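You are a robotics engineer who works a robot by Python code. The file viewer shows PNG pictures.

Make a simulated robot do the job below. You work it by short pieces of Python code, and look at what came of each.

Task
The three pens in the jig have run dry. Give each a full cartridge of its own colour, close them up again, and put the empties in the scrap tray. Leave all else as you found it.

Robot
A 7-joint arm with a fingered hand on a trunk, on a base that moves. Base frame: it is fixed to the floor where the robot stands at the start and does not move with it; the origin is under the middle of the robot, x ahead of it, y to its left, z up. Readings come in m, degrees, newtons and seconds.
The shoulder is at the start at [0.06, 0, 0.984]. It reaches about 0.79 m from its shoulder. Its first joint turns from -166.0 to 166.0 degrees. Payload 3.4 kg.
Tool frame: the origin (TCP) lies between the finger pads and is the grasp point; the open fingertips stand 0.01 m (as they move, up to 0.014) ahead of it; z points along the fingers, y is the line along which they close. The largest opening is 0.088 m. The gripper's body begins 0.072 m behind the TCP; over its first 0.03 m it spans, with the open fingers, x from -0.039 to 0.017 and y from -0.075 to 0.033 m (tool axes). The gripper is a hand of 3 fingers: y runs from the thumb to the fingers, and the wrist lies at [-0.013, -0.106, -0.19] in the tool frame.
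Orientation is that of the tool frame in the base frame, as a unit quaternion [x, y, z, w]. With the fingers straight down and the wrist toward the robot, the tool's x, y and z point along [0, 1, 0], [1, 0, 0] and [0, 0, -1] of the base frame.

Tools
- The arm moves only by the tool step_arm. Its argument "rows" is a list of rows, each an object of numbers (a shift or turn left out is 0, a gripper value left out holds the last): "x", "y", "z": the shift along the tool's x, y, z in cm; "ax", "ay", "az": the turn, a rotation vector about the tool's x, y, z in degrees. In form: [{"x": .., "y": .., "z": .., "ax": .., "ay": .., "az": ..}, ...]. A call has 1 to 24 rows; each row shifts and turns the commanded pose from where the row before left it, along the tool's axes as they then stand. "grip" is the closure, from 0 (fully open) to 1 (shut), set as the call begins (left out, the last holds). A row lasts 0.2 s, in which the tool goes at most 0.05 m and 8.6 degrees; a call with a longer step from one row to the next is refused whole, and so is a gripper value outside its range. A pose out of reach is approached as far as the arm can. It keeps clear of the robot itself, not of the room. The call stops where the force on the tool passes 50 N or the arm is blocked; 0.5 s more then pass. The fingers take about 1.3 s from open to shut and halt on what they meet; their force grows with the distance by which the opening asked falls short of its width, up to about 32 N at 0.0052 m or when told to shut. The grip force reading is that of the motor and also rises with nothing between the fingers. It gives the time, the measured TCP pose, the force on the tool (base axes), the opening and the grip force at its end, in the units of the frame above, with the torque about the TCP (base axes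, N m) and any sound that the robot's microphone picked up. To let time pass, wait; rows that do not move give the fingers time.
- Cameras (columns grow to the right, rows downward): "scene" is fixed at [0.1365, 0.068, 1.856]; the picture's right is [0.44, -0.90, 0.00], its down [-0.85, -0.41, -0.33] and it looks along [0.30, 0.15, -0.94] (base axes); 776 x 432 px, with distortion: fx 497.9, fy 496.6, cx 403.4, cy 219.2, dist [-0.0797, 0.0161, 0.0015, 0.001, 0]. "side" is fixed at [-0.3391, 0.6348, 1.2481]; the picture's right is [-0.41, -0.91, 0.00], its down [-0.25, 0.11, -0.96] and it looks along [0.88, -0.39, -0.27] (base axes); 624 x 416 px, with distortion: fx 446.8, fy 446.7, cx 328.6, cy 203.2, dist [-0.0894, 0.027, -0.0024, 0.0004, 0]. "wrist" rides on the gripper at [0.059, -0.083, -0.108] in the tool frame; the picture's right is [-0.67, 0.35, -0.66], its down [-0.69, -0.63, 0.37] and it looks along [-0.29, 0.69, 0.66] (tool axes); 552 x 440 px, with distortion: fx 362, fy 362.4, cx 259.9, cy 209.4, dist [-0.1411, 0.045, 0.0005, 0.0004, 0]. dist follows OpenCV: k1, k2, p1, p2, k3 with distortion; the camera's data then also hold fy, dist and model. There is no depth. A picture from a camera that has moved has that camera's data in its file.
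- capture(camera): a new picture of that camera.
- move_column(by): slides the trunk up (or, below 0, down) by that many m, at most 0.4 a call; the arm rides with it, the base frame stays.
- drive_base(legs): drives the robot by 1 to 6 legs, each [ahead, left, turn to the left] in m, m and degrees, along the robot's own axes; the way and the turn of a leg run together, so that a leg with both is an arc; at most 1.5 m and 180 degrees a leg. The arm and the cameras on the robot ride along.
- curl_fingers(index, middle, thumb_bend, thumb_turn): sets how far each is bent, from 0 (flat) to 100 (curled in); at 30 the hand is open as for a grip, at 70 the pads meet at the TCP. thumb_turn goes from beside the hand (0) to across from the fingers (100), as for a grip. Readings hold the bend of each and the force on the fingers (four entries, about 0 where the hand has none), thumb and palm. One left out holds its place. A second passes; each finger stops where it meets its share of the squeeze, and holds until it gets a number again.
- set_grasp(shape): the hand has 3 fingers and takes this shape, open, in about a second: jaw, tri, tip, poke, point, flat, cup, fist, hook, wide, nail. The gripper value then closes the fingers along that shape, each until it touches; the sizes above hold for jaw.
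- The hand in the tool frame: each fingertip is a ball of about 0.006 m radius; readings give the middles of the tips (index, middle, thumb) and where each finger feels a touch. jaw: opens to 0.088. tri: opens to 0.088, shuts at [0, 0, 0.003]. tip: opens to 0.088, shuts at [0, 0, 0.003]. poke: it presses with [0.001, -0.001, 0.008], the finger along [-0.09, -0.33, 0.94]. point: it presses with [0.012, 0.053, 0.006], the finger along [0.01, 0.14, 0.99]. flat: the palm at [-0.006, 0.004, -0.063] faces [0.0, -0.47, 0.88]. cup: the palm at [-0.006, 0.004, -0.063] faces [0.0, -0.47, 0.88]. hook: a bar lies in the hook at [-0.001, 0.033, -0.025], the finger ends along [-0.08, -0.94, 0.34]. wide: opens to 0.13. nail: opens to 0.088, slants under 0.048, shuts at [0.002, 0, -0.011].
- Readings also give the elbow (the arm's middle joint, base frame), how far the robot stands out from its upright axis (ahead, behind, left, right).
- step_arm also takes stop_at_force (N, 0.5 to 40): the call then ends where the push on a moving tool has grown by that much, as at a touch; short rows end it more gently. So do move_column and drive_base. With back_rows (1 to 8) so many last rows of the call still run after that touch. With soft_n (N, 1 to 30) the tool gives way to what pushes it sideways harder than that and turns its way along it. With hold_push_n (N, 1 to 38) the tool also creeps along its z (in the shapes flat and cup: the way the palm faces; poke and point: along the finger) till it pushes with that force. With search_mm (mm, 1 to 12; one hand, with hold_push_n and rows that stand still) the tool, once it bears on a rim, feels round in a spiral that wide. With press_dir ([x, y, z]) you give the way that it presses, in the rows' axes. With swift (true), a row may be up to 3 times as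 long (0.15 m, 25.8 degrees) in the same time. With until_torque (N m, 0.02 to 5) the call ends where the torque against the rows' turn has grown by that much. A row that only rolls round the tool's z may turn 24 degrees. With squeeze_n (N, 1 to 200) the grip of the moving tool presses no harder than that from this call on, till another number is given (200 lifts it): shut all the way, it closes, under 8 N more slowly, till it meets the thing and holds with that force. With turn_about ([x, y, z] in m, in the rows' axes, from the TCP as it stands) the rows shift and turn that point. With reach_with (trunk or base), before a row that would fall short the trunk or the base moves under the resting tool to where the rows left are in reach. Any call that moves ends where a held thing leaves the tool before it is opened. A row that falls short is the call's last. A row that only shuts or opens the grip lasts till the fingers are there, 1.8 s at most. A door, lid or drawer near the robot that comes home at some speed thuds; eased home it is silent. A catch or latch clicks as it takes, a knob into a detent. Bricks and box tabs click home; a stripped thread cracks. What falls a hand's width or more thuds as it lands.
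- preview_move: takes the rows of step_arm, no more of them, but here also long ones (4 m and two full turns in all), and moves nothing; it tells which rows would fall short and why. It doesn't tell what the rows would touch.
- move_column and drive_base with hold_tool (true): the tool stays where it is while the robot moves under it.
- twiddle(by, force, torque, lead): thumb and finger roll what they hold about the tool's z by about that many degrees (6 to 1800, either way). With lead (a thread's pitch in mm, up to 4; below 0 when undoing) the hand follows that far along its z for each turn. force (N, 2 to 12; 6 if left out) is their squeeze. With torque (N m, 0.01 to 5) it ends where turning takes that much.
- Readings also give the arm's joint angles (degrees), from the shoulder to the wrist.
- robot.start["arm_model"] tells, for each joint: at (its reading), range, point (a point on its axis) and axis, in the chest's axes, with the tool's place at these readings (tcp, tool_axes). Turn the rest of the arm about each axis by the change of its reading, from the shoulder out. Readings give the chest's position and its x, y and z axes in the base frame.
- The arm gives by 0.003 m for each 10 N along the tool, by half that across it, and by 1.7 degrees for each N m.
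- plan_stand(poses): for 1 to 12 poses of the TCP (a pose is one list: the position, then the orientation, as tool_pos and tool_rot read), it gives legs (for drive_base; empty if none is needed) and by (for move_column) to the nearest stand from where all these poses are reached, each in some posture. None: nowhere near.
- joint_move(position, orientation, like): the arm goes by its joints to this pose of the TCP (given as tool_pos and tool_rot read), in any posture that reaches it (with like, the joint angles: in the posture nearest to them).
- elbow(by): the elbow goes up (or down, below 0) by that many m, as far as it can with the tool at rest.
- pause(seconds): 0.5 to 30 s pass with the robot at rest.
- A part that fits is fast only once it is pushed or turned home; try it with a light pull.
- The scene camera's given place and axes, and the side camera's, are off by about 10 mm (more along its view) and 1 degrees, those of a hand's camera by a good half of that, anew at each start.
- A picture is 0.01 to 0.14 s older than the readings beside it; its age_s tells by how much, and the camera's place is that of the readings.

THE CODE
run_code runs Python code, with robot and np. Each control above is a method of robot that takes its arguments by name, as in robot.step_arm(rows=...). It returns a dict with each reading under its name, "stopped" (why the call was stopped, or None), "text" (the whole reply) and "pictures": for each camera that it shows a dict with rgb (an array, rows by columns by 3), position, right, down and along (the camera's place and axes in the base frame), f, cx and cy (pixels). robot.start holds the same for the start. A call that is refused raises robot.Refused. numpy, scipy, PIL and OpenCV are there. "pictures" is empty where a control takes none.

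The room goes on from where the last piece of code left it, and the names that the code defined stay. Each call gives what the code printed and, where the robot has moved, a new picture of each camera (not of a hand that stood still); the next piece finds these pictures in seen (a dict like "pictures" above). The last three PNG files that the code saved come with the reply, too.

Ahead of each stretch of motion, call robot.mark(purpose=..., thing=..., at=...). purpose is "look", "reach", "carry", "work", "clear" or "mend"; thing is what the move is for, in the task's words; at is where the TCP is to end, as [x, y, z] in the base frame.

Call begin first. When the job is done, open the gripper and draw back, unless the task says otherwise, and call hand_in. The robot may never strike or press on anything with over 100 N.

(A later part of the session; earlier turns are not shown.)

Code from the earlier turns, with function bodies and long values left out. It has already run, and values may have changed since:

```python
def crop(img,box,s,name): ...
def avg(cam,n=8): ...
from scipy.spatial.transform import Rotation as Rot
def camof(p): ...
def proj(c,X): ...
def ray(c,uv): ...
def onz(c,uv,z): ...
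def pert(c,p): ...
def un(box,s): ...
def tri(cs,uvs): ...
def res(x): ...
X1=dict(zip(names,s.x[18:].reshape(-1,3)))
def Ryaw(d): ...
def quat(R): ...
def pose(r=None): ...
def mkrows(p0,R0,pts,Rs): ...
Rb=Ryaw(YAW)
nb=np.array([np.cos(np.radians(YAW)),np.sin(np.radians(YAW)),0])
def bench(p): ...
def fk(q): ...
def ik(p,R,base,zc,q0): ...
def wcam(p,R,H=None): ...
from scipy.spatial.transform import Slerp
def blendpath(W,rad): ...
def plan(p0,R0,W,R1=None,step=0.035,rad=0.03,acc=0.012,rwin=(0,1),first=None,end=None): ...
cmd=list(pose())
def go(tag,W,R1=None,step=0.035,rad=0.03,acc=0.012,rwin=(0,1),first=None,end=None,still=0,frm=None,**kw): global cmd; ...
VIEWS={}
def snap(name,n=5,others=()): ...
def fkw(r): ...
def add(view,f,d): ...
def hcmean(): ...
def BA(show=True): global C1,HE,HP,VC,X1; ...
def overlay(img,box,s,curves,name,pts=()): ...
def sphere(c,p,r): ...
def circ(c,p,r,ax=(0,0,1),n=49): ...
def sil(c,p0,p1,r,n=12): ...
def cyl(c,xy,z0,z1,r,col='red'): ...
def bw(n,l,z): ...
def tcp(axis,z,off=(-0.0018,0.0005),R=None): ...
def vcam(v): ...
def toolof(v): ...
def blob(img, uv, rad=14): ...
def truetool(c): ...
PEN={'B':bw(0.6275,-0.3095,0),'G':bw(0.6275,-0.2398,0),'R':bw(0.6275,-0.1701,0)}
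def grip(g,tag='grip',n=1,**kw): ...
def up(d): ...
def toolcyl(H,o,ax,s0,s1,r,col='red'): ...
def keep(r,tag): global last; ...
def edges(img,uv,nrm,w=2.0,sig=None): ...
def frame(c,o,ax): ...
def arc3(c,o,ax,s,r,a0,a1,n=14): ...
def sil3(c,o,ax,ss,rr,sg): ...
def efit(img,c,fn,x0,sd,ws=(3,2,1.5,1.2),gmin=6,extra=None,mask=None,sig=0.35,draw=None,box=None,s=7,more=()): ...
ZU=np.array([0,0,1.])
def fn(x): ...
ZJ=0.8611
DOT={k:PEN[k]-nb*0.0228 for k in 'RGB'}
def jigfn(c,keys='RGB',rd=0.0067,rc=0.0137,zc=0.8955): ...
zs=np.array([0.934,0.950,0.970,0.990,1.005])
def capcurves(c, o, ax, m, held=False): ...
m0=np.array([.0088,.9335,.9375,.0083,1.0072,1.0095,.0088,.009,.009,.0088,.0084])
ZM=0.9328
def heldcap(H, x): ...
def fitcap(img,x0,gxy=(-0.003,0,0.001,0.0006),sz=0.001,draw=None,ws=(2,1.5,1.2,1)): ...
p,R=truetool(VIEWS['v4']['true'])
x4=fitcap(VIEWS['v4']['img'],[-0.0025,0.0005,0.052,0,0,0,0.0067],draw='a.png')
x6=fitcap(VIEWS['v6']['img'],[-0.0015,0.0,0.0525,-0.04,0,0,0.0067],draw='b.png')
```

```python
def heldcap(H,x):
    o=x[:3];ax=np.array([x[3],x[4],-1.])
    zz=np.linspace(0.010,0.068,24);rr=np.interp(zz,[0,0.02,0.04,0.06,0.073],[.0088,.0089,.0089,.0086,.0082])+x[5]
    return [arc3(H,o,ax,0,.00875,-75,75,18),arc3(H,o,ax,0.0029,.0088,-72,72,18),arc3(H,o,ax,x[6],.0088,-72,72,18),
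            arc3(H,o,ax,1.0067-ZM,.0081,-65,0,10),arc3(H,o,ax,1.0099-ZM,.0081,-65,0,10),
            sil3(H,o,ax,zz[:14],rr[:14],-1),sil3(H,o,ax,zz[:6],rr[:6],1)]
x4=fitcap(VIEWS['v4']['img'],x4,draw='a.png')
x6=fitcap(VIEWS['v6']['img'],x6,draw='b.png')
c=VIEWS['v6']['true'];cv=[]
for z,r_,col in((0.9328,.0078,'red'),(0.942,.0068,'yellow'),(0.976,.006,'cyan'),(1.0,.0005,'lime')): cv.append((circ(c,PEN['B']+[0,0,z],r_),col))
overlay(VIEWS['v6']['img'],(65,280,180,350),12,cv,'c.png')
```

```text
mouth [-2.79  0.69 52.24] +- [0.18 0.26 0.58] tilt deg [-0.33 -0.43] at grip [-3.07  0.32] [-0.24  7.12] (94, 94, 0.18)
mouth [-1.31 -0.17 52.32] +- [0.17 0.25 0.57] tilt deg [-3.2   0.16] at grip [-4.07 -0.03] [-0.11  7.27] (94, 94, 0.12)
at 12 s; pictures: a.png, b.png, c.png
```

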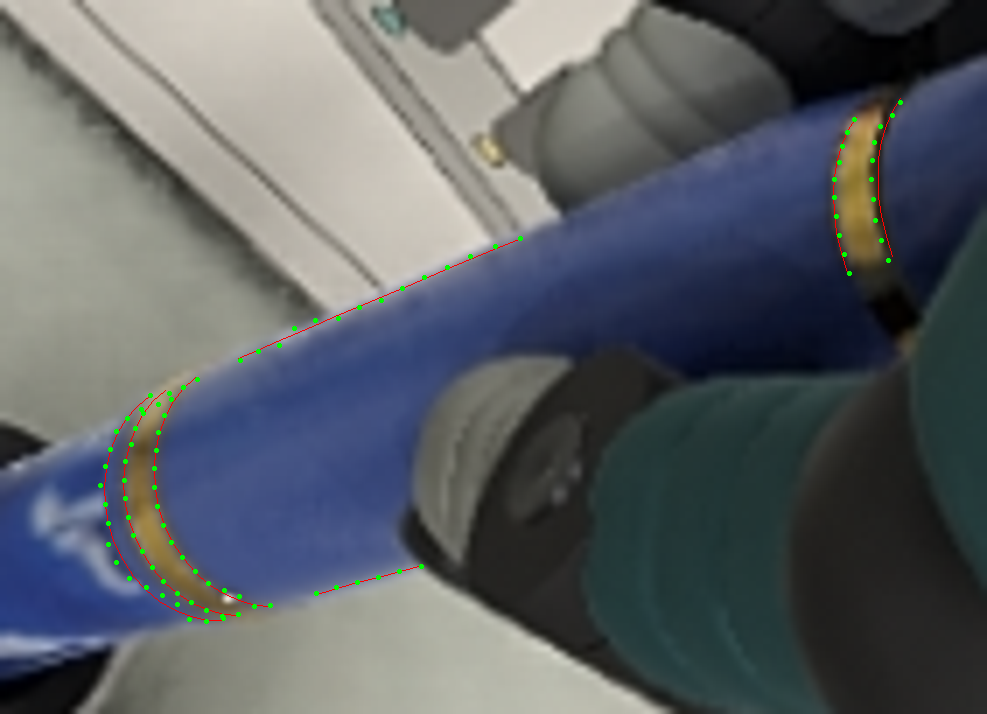

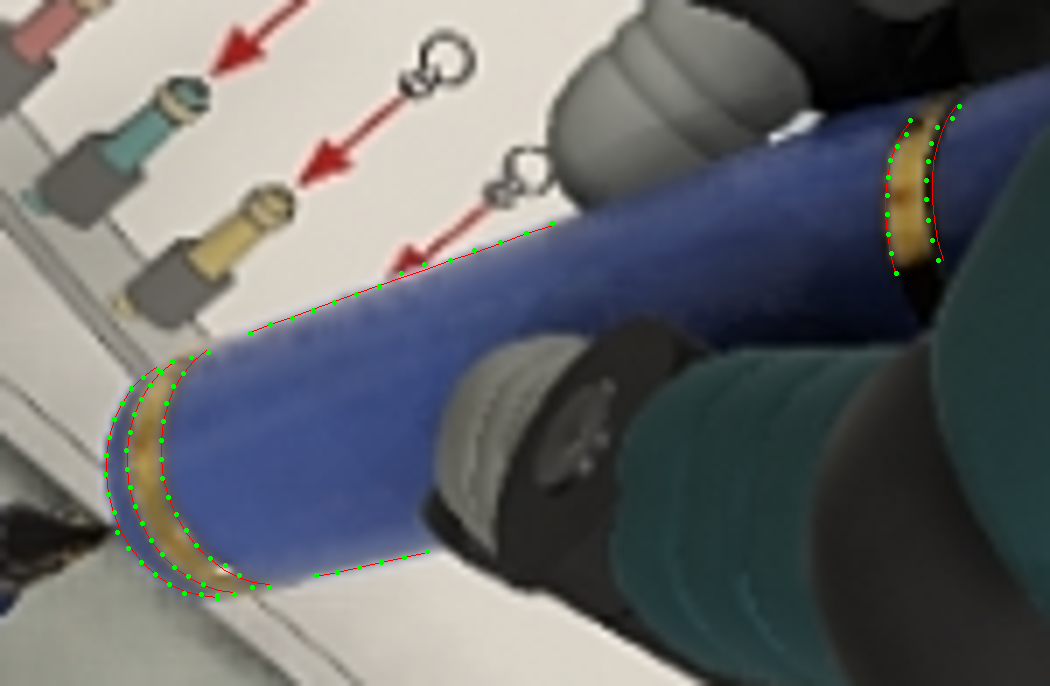

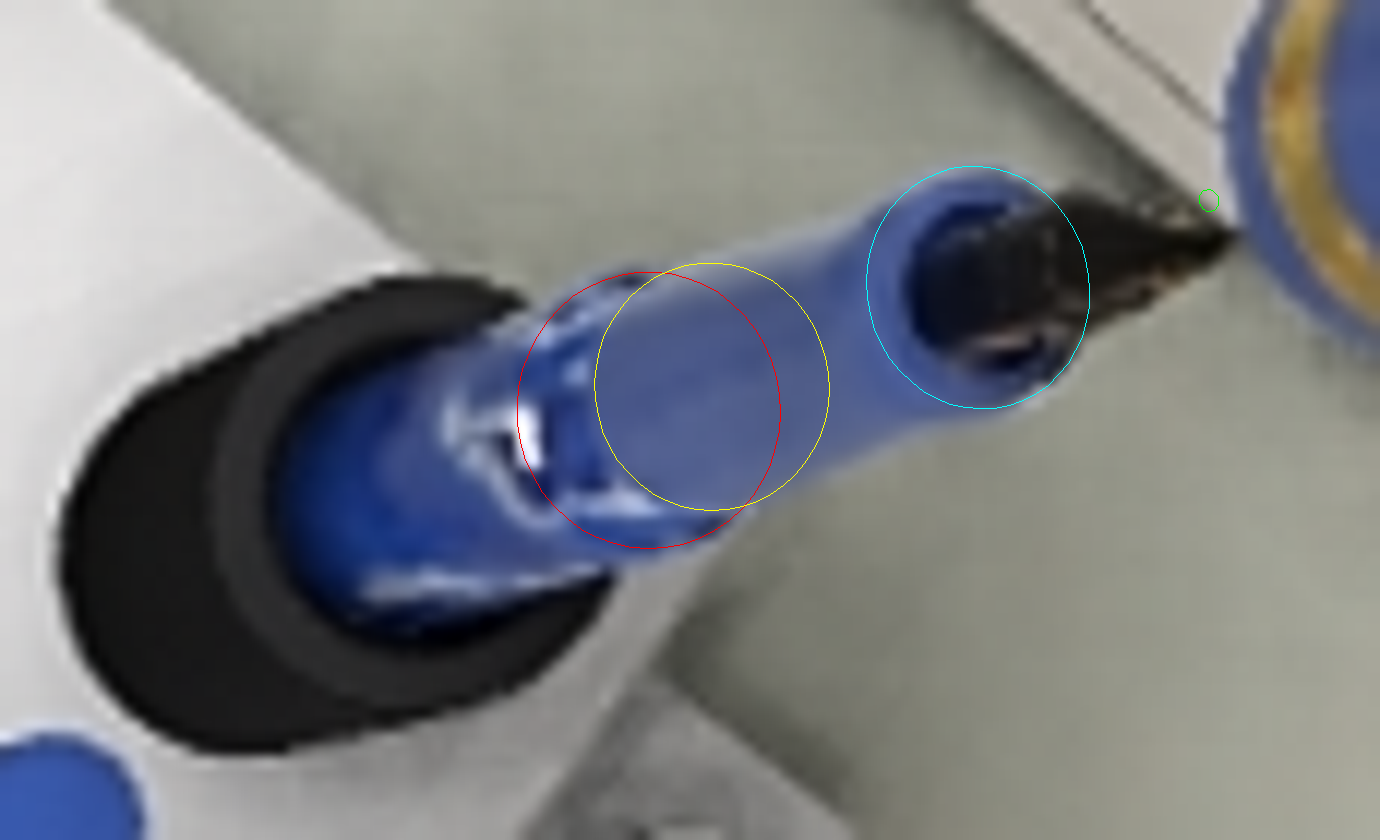

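```python
def upright(ax_tool,Rbase=None):
    Rbase=Rb if Rbase is None else Rbase
    a=Rbase@np.array(ax_tool,float);a/=np.linalg.norm(a);w=np.cross(a,ZU);s=np.linalg.norm(w)
    return Rot.from_rotvec(w/(s+1e-12)*np.arcsin(s)).as_matrix()@Rbase
def at(xy,z): return np.array([xy[0],xy[1],z])
def holdpose(x,target,Rbase=None):
    R=upright([x[3],x[4],-1],Rbase);return np.array(target)-R@x[:3],R
cmd[0]=cmd[0]+np.array([-0.0006,0.0001,0.0002])
PEG=X1['peg0'].copy();ZT=0.8573
p1,R1=holdpose(x6,at(PEG,0.893))
robot.mark(purpose='carry',thing="blue pen's cap",at=(p1-[0,0,0.035]).tolist())
r=go('toPeg',[p1+[0,0,0.065],p1],R1,rad=[(0.06,0.045)],rwin=(0,0.8),end=0.007)
v=snap('v7')
x7=fitcap(v['img'],x6,gxy=(-0.004,0,0.0006,0.0004))
def pegfn(c,pegs,zt,r,topfull):
    def fn(x):
        out=[]
        for o,tf in zip(pegs,topfull):
            ztop=o[2];o=at(o,0)+x[:3]
            out.append(arc3(c,o,ZU,zt+x[4],r+x[3],-75,75,12))
            for sg in(1,-1): out.append(sil3(c,o,ZU,np.linspace(zt+.002,ztop-.003,7),r+x[3],sg))
            out.append(arc3(c,o,ZU,ztop,r+x[3],*((0,345,24) if tf else (-50,50,10))))
        return out
    return fn
c=vcam(v)
x,err,q=efit(v['img'],c,pegfn(c,[PEG],ZT,0.0062,[0]),np.zeros(5),[.002,.002,.0005,.0004,.0007],draw='a.png',more=[(proj(HE,q),'cyan') for q in heldcap(HE,x7)],box=(60,260,240,440),s=7)
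print(x*1000,err*1000,q)
```

```text
toPeg | t 14.4 pos [0.6492, -0.2922, 0.9447] F [0.1, 0.2, 0.3] M [0.0, -0.01, -0.01] gap 0.0121 gf 14.2 stop None []
   rows 10 err mm [ 1.2  2.2 -0.5] rot err [-0.11 -0.    0.03] q [28.7, 46.3, -21.1, 53.1, 50.0, 66.1, -74.5]
mouth [-0.34 -0.39 51.92] +- [0.12 0.19 0.42] tilt deg [-4.28  0.78] at grip [-4.    0.27] [-0.01  7.09] (94, 94, 0.2)
[ 1.8364 -0.4118  0.242   0.3797 -1.9939] [0.3119 0.1219 0.4911 0.0644 0.2369] (36, 36, 0.17)
at 14 s; pictures: scene, wrist, side, a.png
```

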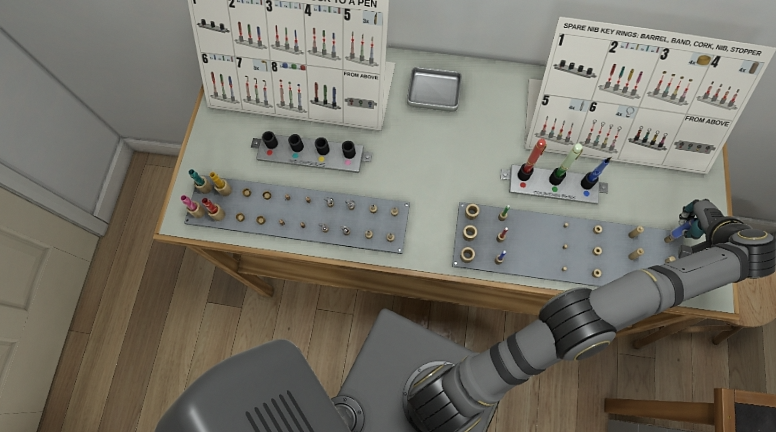

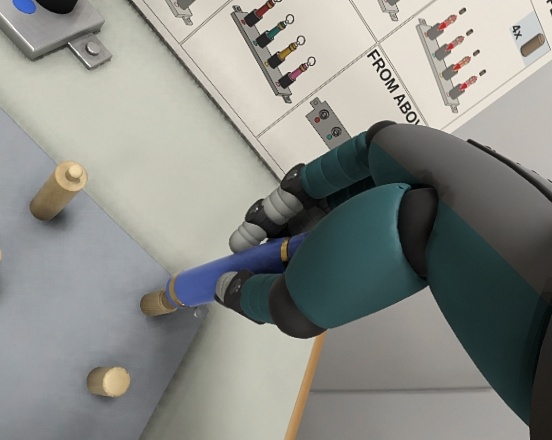

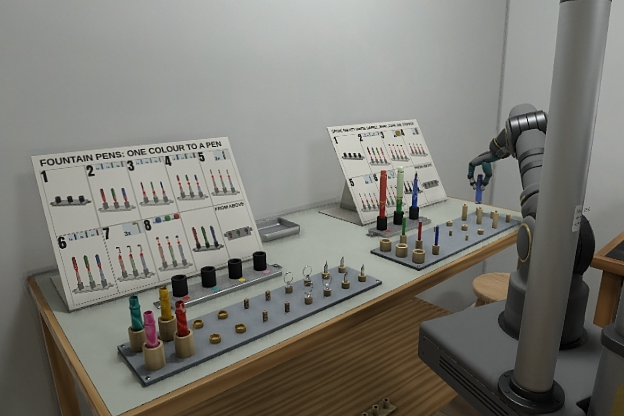

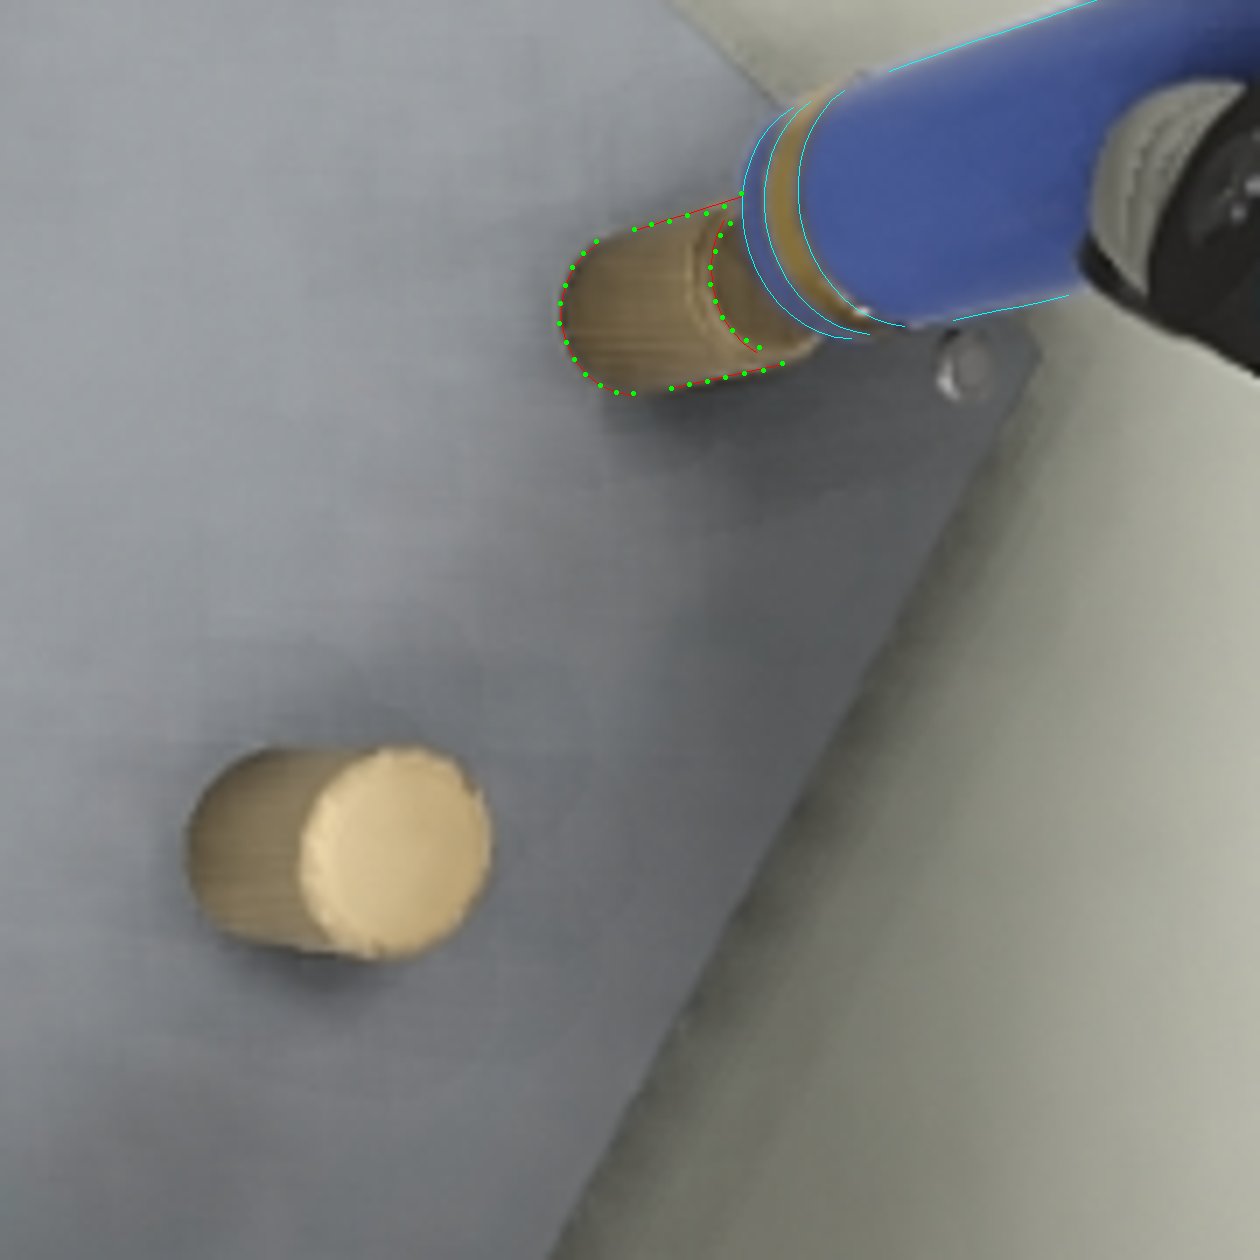

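```python
def pegfn(c,pegs,zt,r,topfull):
    def fn(x):
        out=[]
        for o,tf in zip(pegs,topfull):
            ztop=o[2];o=at(o,0)+x[:3]
            out.append(arc3(c,o,ZU,zt+x[4],r+x[3],-75,75,12))
            for sg in(1,-1): out.append(sil3(c,o,ZU,np.linspace(zt+.002,ztop-.003,7),r+x[3],sg))
            if tf: out.append(arc3(c,o,ZU,ztop,r+x[3]-0.0002,0,345,24))
        return out
    return fn
v=VIEWS['v7'];c=vcam(v)
x,err,q=efit(v['img'],c,pegfn(c,[PEG,X1['peg1']],ZT,0.0065,[0,1]),np.zeros(5),[.002,.002,.0005,.0004,.001],draw='a.png',more=[(proj(HE,q),'cyan') for q in heldcap(HE,x7)],box=(60,260,240,440),s=7)
print(x*1000,err*1000,q)
c2=dict(c,t=c['t']-x[:3]);v['true']=c2
p,R=truetool(c2);print('true-cmd',(p-cmd[0])*1000,np.degrees(Rot.from_matrix(R@cmd[1].T).as_rotvec()))
print('mouth-peg',(p+R@x7[:3]-PEG)*1000,'axis',np.degrees(R@[x7[3],x7[4],-1])[:2])
print(proj(c2,np.array([X1['tall0'],X1['jsR'],X1['scrBR']])))
crop(v['img'],(20,20,120,230),5,'b.png')
```

```text
[ 0.2169  0.2836 -0.4636  0.0317  1.7102] [0.0943 0.0708 0.2689 0.0281 0.1913] (76, 76, 0.15)
true-cmd [0.5428 2.115  0.4732] [-0.0386 -0.0493  0.1826]
mouth-peg [ 0.0745  2.9492 14.4259] axis [ 0.8751 -0.7849]
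[[ 74.4144 172.586 ]
 [ 91.9868  48.3025]
 [197.4736 311.9405]]
at 14 s; pictures: a.png, b.png
```

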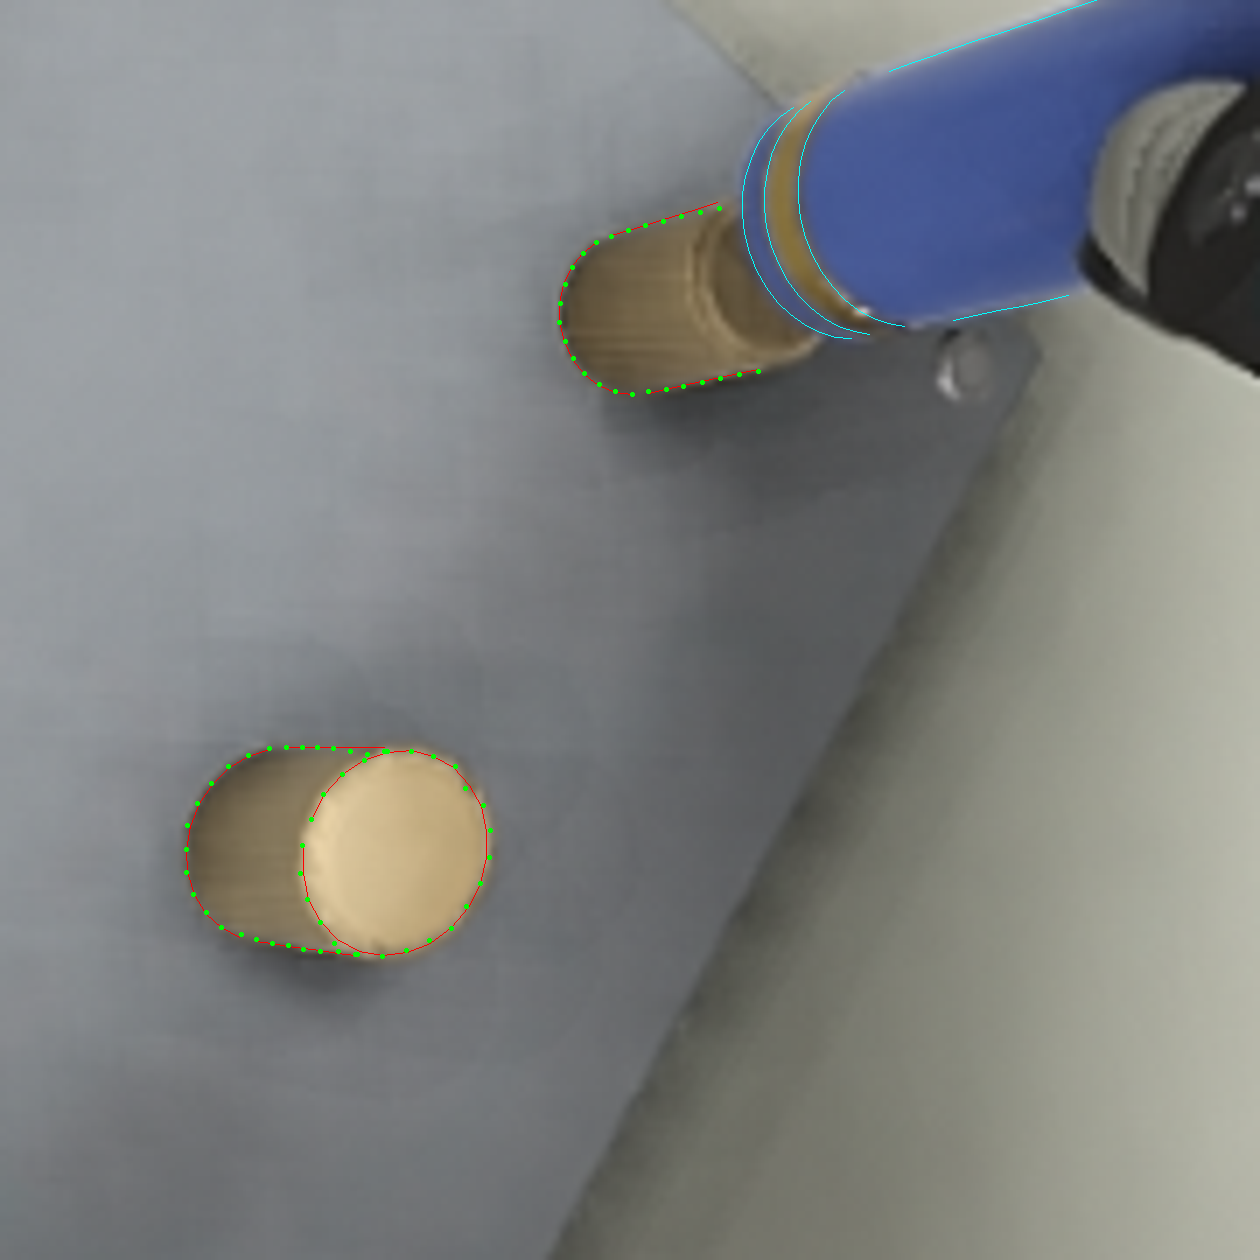

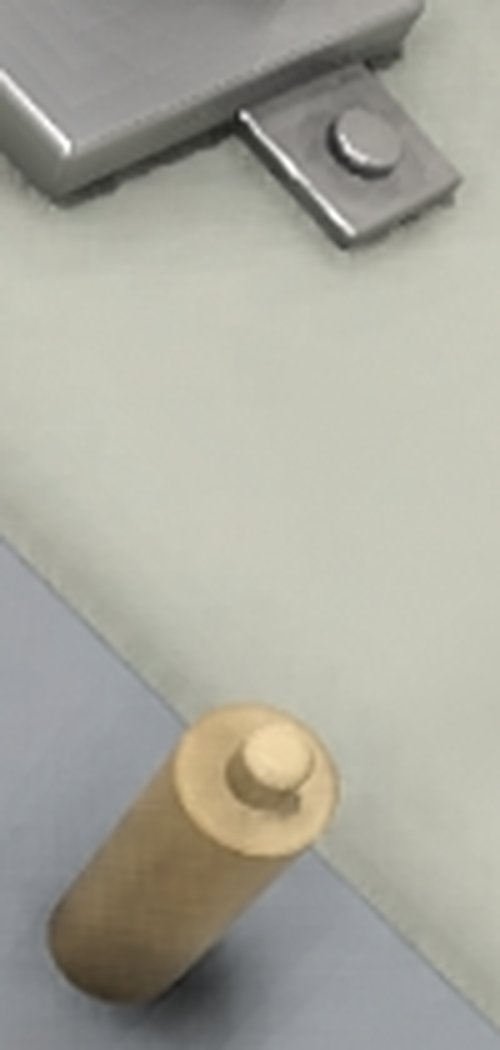

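```python
ZT=0.859
def settrue(v):
    global cmd
    p,R=truetool(v['true']);cmd=[p,cmd[1]];return p,R
def lower(tag,x,xy,zalign,zend,Rbase=None,force=3.0,step=0.005,nal=3,**kw):
    # lateral and tilt correction in the first rows, then straight down
    global cmd
    pa,R1=holdpose(x,at(xy,zalign),Rbase);pe=pa+[0,0,zend-zalign]
    p0,R0=cmd;u=np.array([0.45,0.85,1.0]) if nal==3 else np.linspace(0,1,nal+1)[1:];w=np.linspace(0,1,nal+1)[1:]
    pts=[np.r_[p0[:2]+(pa[:2]-p0[:2])*a,p0[2]+(pa[2]-p0[2])*b] for a,b in zip(u,w)]
    Rs=list(Slerp([0,1],Rot.from_matrix([R0,R1]))(u).as_matrix())
    n=int(np.ceil((zalign-zend)/step))
    pts+=list(np.linspace(pa,pe,n+1)[1:]);Rs+=[R1]*n
    r=keep(robot.step_arm(rows=mkrows(p0,R0,pts,Rs),stop_at_force=force,**kw),tag)
    cmd=[pe,R1];p,R=pose(r);print('   err mm',((p-pe)*1000).round(1),'ff',r['finger forces'])
    if r['stopped']: cmd=[np.r_[pe[:2],p[2]],R1]
    return r
settrue(VIEWS['v7'])
r=lower('onPeg',x7,PEG,0.884,ZT+0.0003)
v=snap('v8');x8=fitcap(v['img'],x7,gxy=(-0.004,0,0.0006,0.0004),draw='a.png')
```

```text
onPeg | t 17.2 pos [0.649, -0.2957, 0.9113] F [0.8, -0.6, -1.1] M [0.0, 0.03, -0.02] gap 0.0125 gf 14.0 stop None []
   err mm [ 1.3 -1.2  0.3] ff [6.0, 7.5, 0.0, 0.0, 11.3, 0.1]
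mouth [-0.89 -0.02 52.23] +- [0.13 0.19 0.42] tilt deg [-3.41  0.22] at grip [-3.82  0.18] [0.21 7.48] (94, 94, 0.12)
at 17 s; pictures: scene, wrist, side, a.png
```

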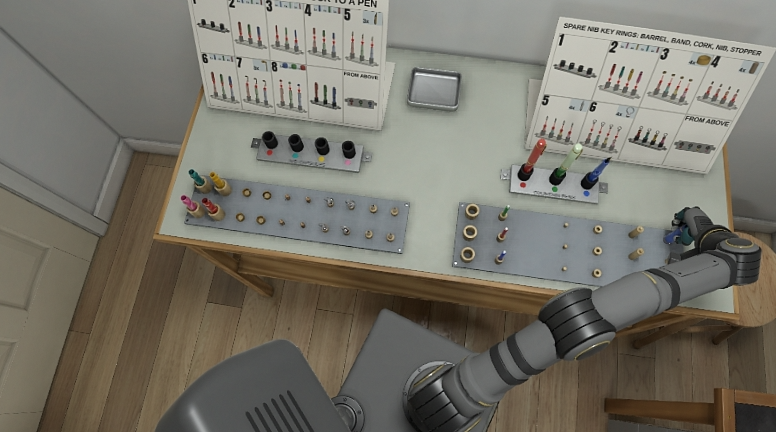

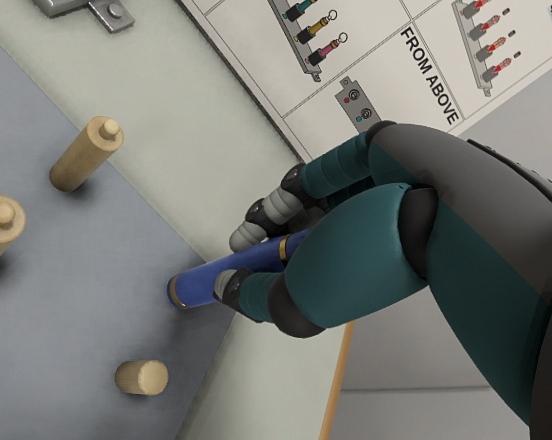

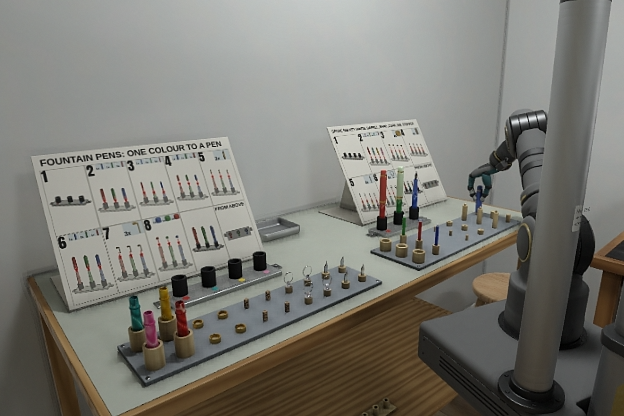

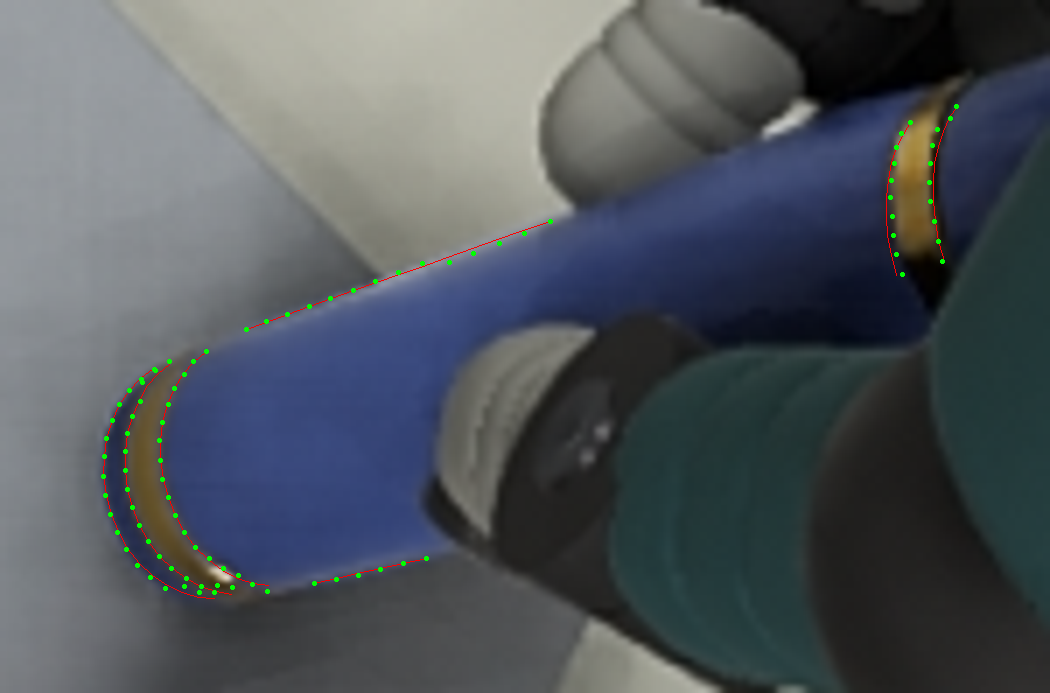

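```python
robot.mark(purpose='clear',thing="blue pen's cap",at=up(0.045).tolist())
r=grip(0.62,'open')
pg=tcp(PEN['B'],0.967,(-0.001,0.0))
robot.mark(purpose='reach',thing="blue pen's grip section",at=pg.tolist())
r=go('toSec',[up(0.06),pg+[0,0,0.055],pg+[0,0,0.022]],Rb,rad=[(0.03,0.05),(0.05,0.022)],rwin=(0.1,0.7),end=0.008)
def locjig(v,keys='GB',draw=None):
    c=vcam(v)
    x,err,q=efit(v['img'],c,jigfn(c,keys,0.0064,0.0138),np.zeros(5),[.0015,.0015,.0007,.0001,.0001],draw=draw)
    v['true']=dict(c,t=c['t']-x[:3]);p,R=truetool(v['true'])
    print('loc',(x*1000).round(2),q,'true',p,'true-cmd',((p-v['cmd'][0])*1000).round(2),np.degrees(Rot.from_matrix(R@v['cmd'][1].T).as_rotvec()).round(2));return p,R
v=snap('v9',others=('side',));locjig(v)
c=v['true'];cv=[]
for z,r_,col in((0.9328,.0078,'red'),(0.942,.0068,'yellow'),(0.976,.006,'cyan'),(1.0,.0005,'lime')): cv.append((circ(c,PEN['B']+[0,0,z],r_),col))
overlay(v['img'],(100,220,300,350),7,cv,'a.png');crop(v['img'],(100,220,300,350),7,'b.png')
```

```text
open | t 18.6 pos [0.6494, -0.2955, 0.9117] F [0.2, -0.2, -0.2] M [0.04, 0.01, -0.01] gap 0.0339 gf 0.1 stop None ['mean force: [0.18, 0.24, 0.02]']
   tips [[0.0043, 0.0226, 0.0039], [-0.0089, 0.0225, 0.0032], [-0.0002, -0.0231, 0.0013]] ff [0.0, 0.0, 0.0, 0.0, 0.0, 0.0]
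toSec | t 21.4 pos [0.6918, -0.0967, 0.9887] F [-0.1, -0.7, -0.4] M [0.0, 0.0, 0.01] gap 0.0342 gf 0.1 stop None []
   rows 11 err mm [-0.7  0.4 -0.3] rot err [ 0.09 -0.07 -0.06] q [3.0, 31.7, -22.4, 68.5, 40.7, 56.3, -52.7]
loc [ 0.28  0.45 -0.52  0.03 -0.  ] (91, 96, 0.05) true [ 0.6914 -0.0973  0.9891] true-cmd [-1.06 -0.23  0.14] [ 0.1  -0.1  -0.12]
at 21 s; pictures: scene, wrist, side, a.png, b.png
```

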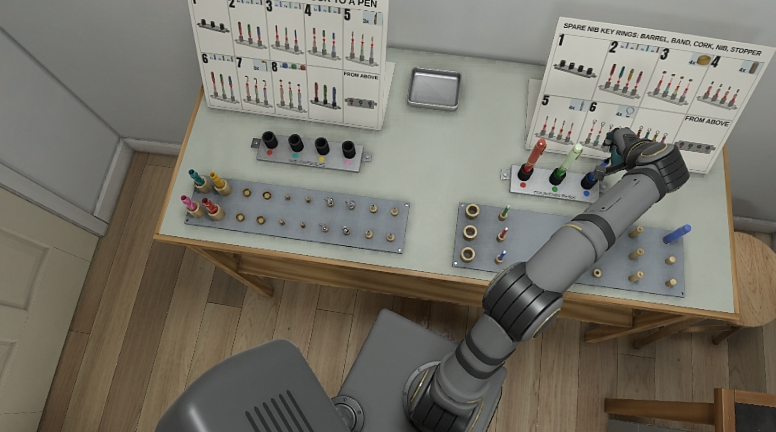

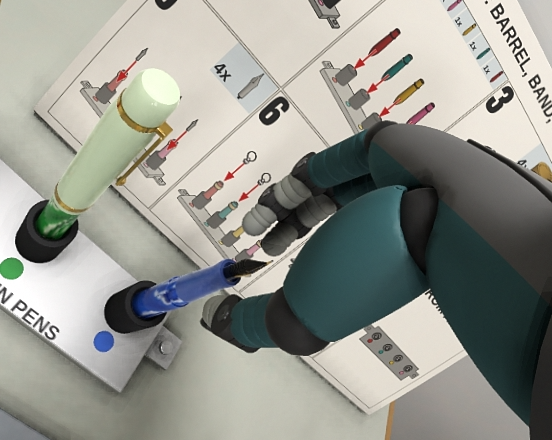

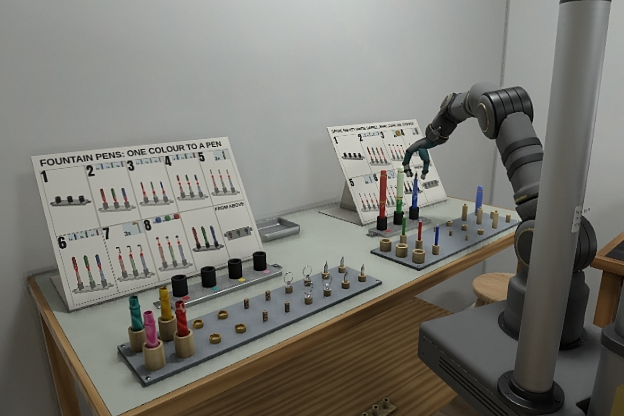

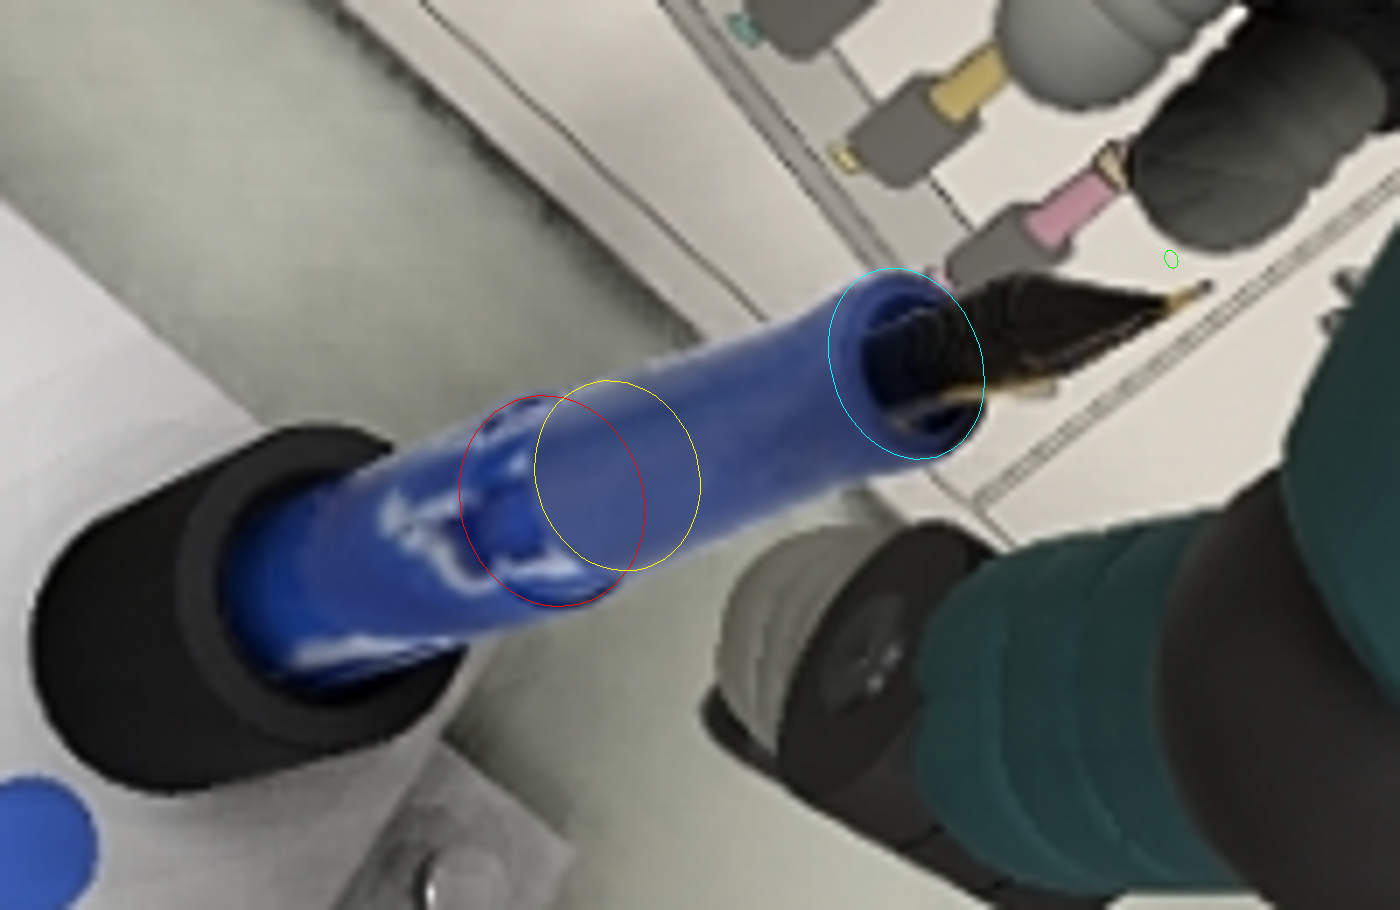

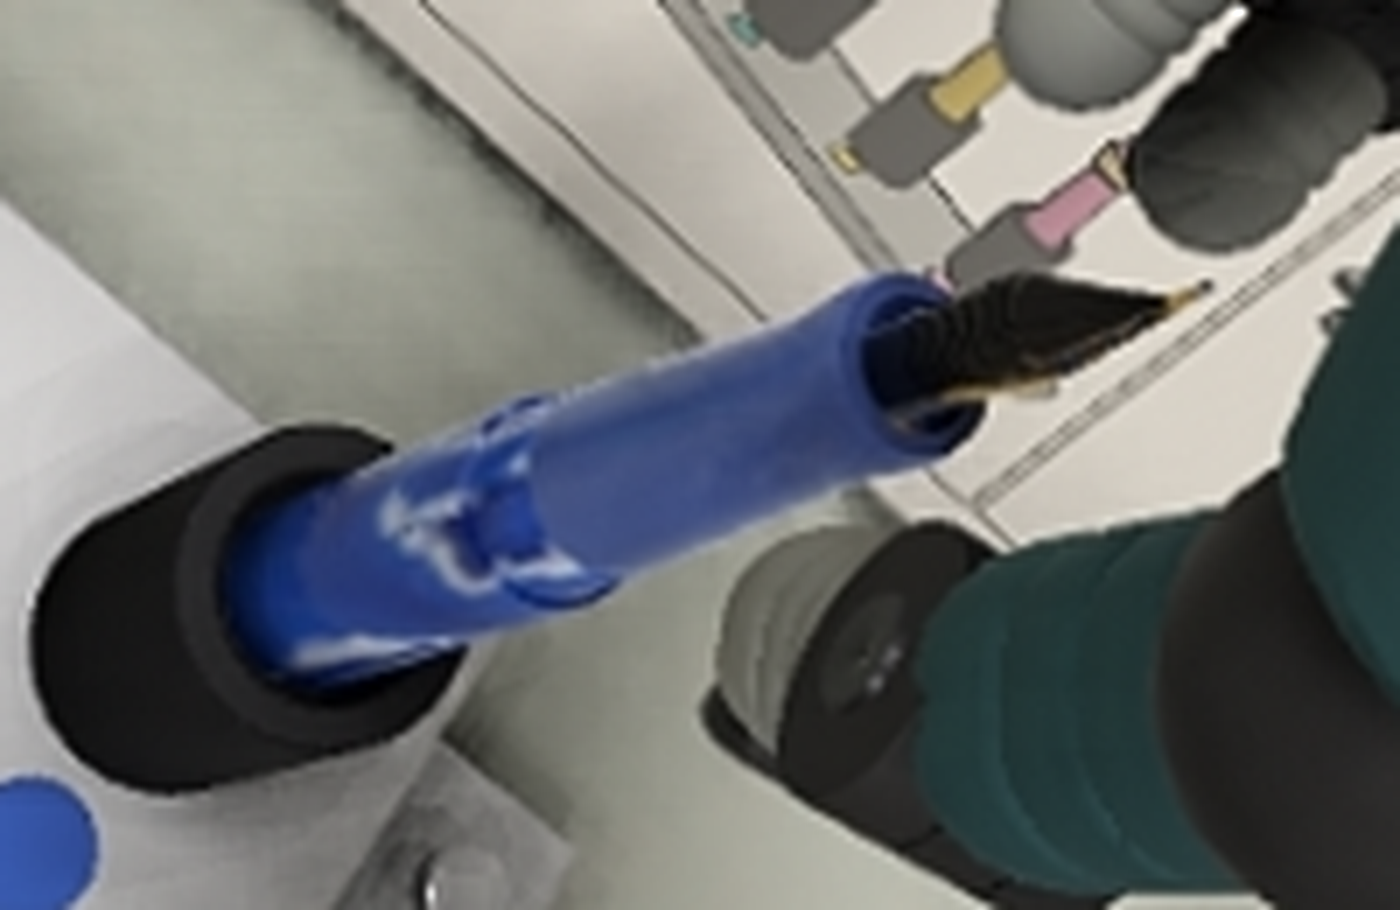

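```python
settrue(VIEWS['v9'])
pg=tcp(PEN['B'],0.965,(-0.001,0.0))
r=go('down',[pg],step=0.012,acc=0.006,grip=0.72)
r=grip(1,squeeze_n=20,n=2);print(r['touch'])
v=snap('v10');p,R=locjig(v);print('axis in tool',R.T@(at(PEN['B'],0.942)-p)*1000)
robot.mark(purpose='work',thing="blue pen's grip section",at=up(0.012).tolist())
r=go('pull',[up(0.010)],step=0.0025,acc=0.0025,stop_at_force=14)
print(r['fingertips'],r['finger forces'],r.get('touch'))
v=snap('v11',others=('side',))
a=np.vstack([VIEWS['v10']['img'][220:350,100:320],VIEWS['v11']['img'][220:350,100:320]]);crop(a,(0,0,220,260),5,'a.png')
```

```text
down | t 22.6 pos [0.6943, -0.0965, 0.9639] F [0.1, 1.0, 0.7] M [0.0, 0.01, 0.02] gap 0.0234 gf 0.1 stop None []
   rows 4 err mm [ 1.8  0.6 -1.1] rot err [ 0.16  0.03 -0.22] q [3.3, 32.3, -21.3, 71.7, 41.8, 53.0, -55.0]
grip | t 24.2 pos [0.6937, -0.0917, 0.9655] F [-2.8, 4.6, 0.9] M [0.04, -0.03, 0.04] gap 0.0011 gf 20.0 stop None ['mean force: [-0.11, 1.53, 0.12]']
   tips [[0.0051, -0.0005, 0.0021], [-0.0098, 0.0078, 0.0034], [0.0036, -0.005, 0.0013]] ff [0.1, 9.3, 0.0, 0.0, 17.9, 0.0]
[None, [-0.0083, 0.004, 0.0041], [0.001, -0.004, 0.002]]
loc [-0.16 -0.16 -0.63  0.02  0.01] (96, 96, 0.08) true [ 0.6917 -0.093   0.9654] true-cmd [-0.77  4.09  0.43] [0.13 0.02 0.04]
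axis in tool [-5.1773 -0.5563 23.4189]
pull | t 25.5 pos [0.6937, -0.0928, 0.9697] F [-0.1, 5.9, -9.6] M [0.04, -0.04, 0.01] gap 0.0 gf 19.6 stop None []
   rows 5 err mm [ 1.2  4.3 -5.3] rot err [0.2  0.28 0.03] q [3.2, 32.1, -21.4, 70.9, 41.3, 53.9, -54.3]
[[0.0066, 0.0011, 0.0028], [-0.01, 0.0055, 0.0039], [0.0062, -0.0016, 0.0]] [0.1, 5.3, 0.1, 0.0, 0.1, 0.0] [None, [-0.0077, 0.0029, 0.0043], None]
at 26 s; pictures: scene, wrist, side, a.png
```

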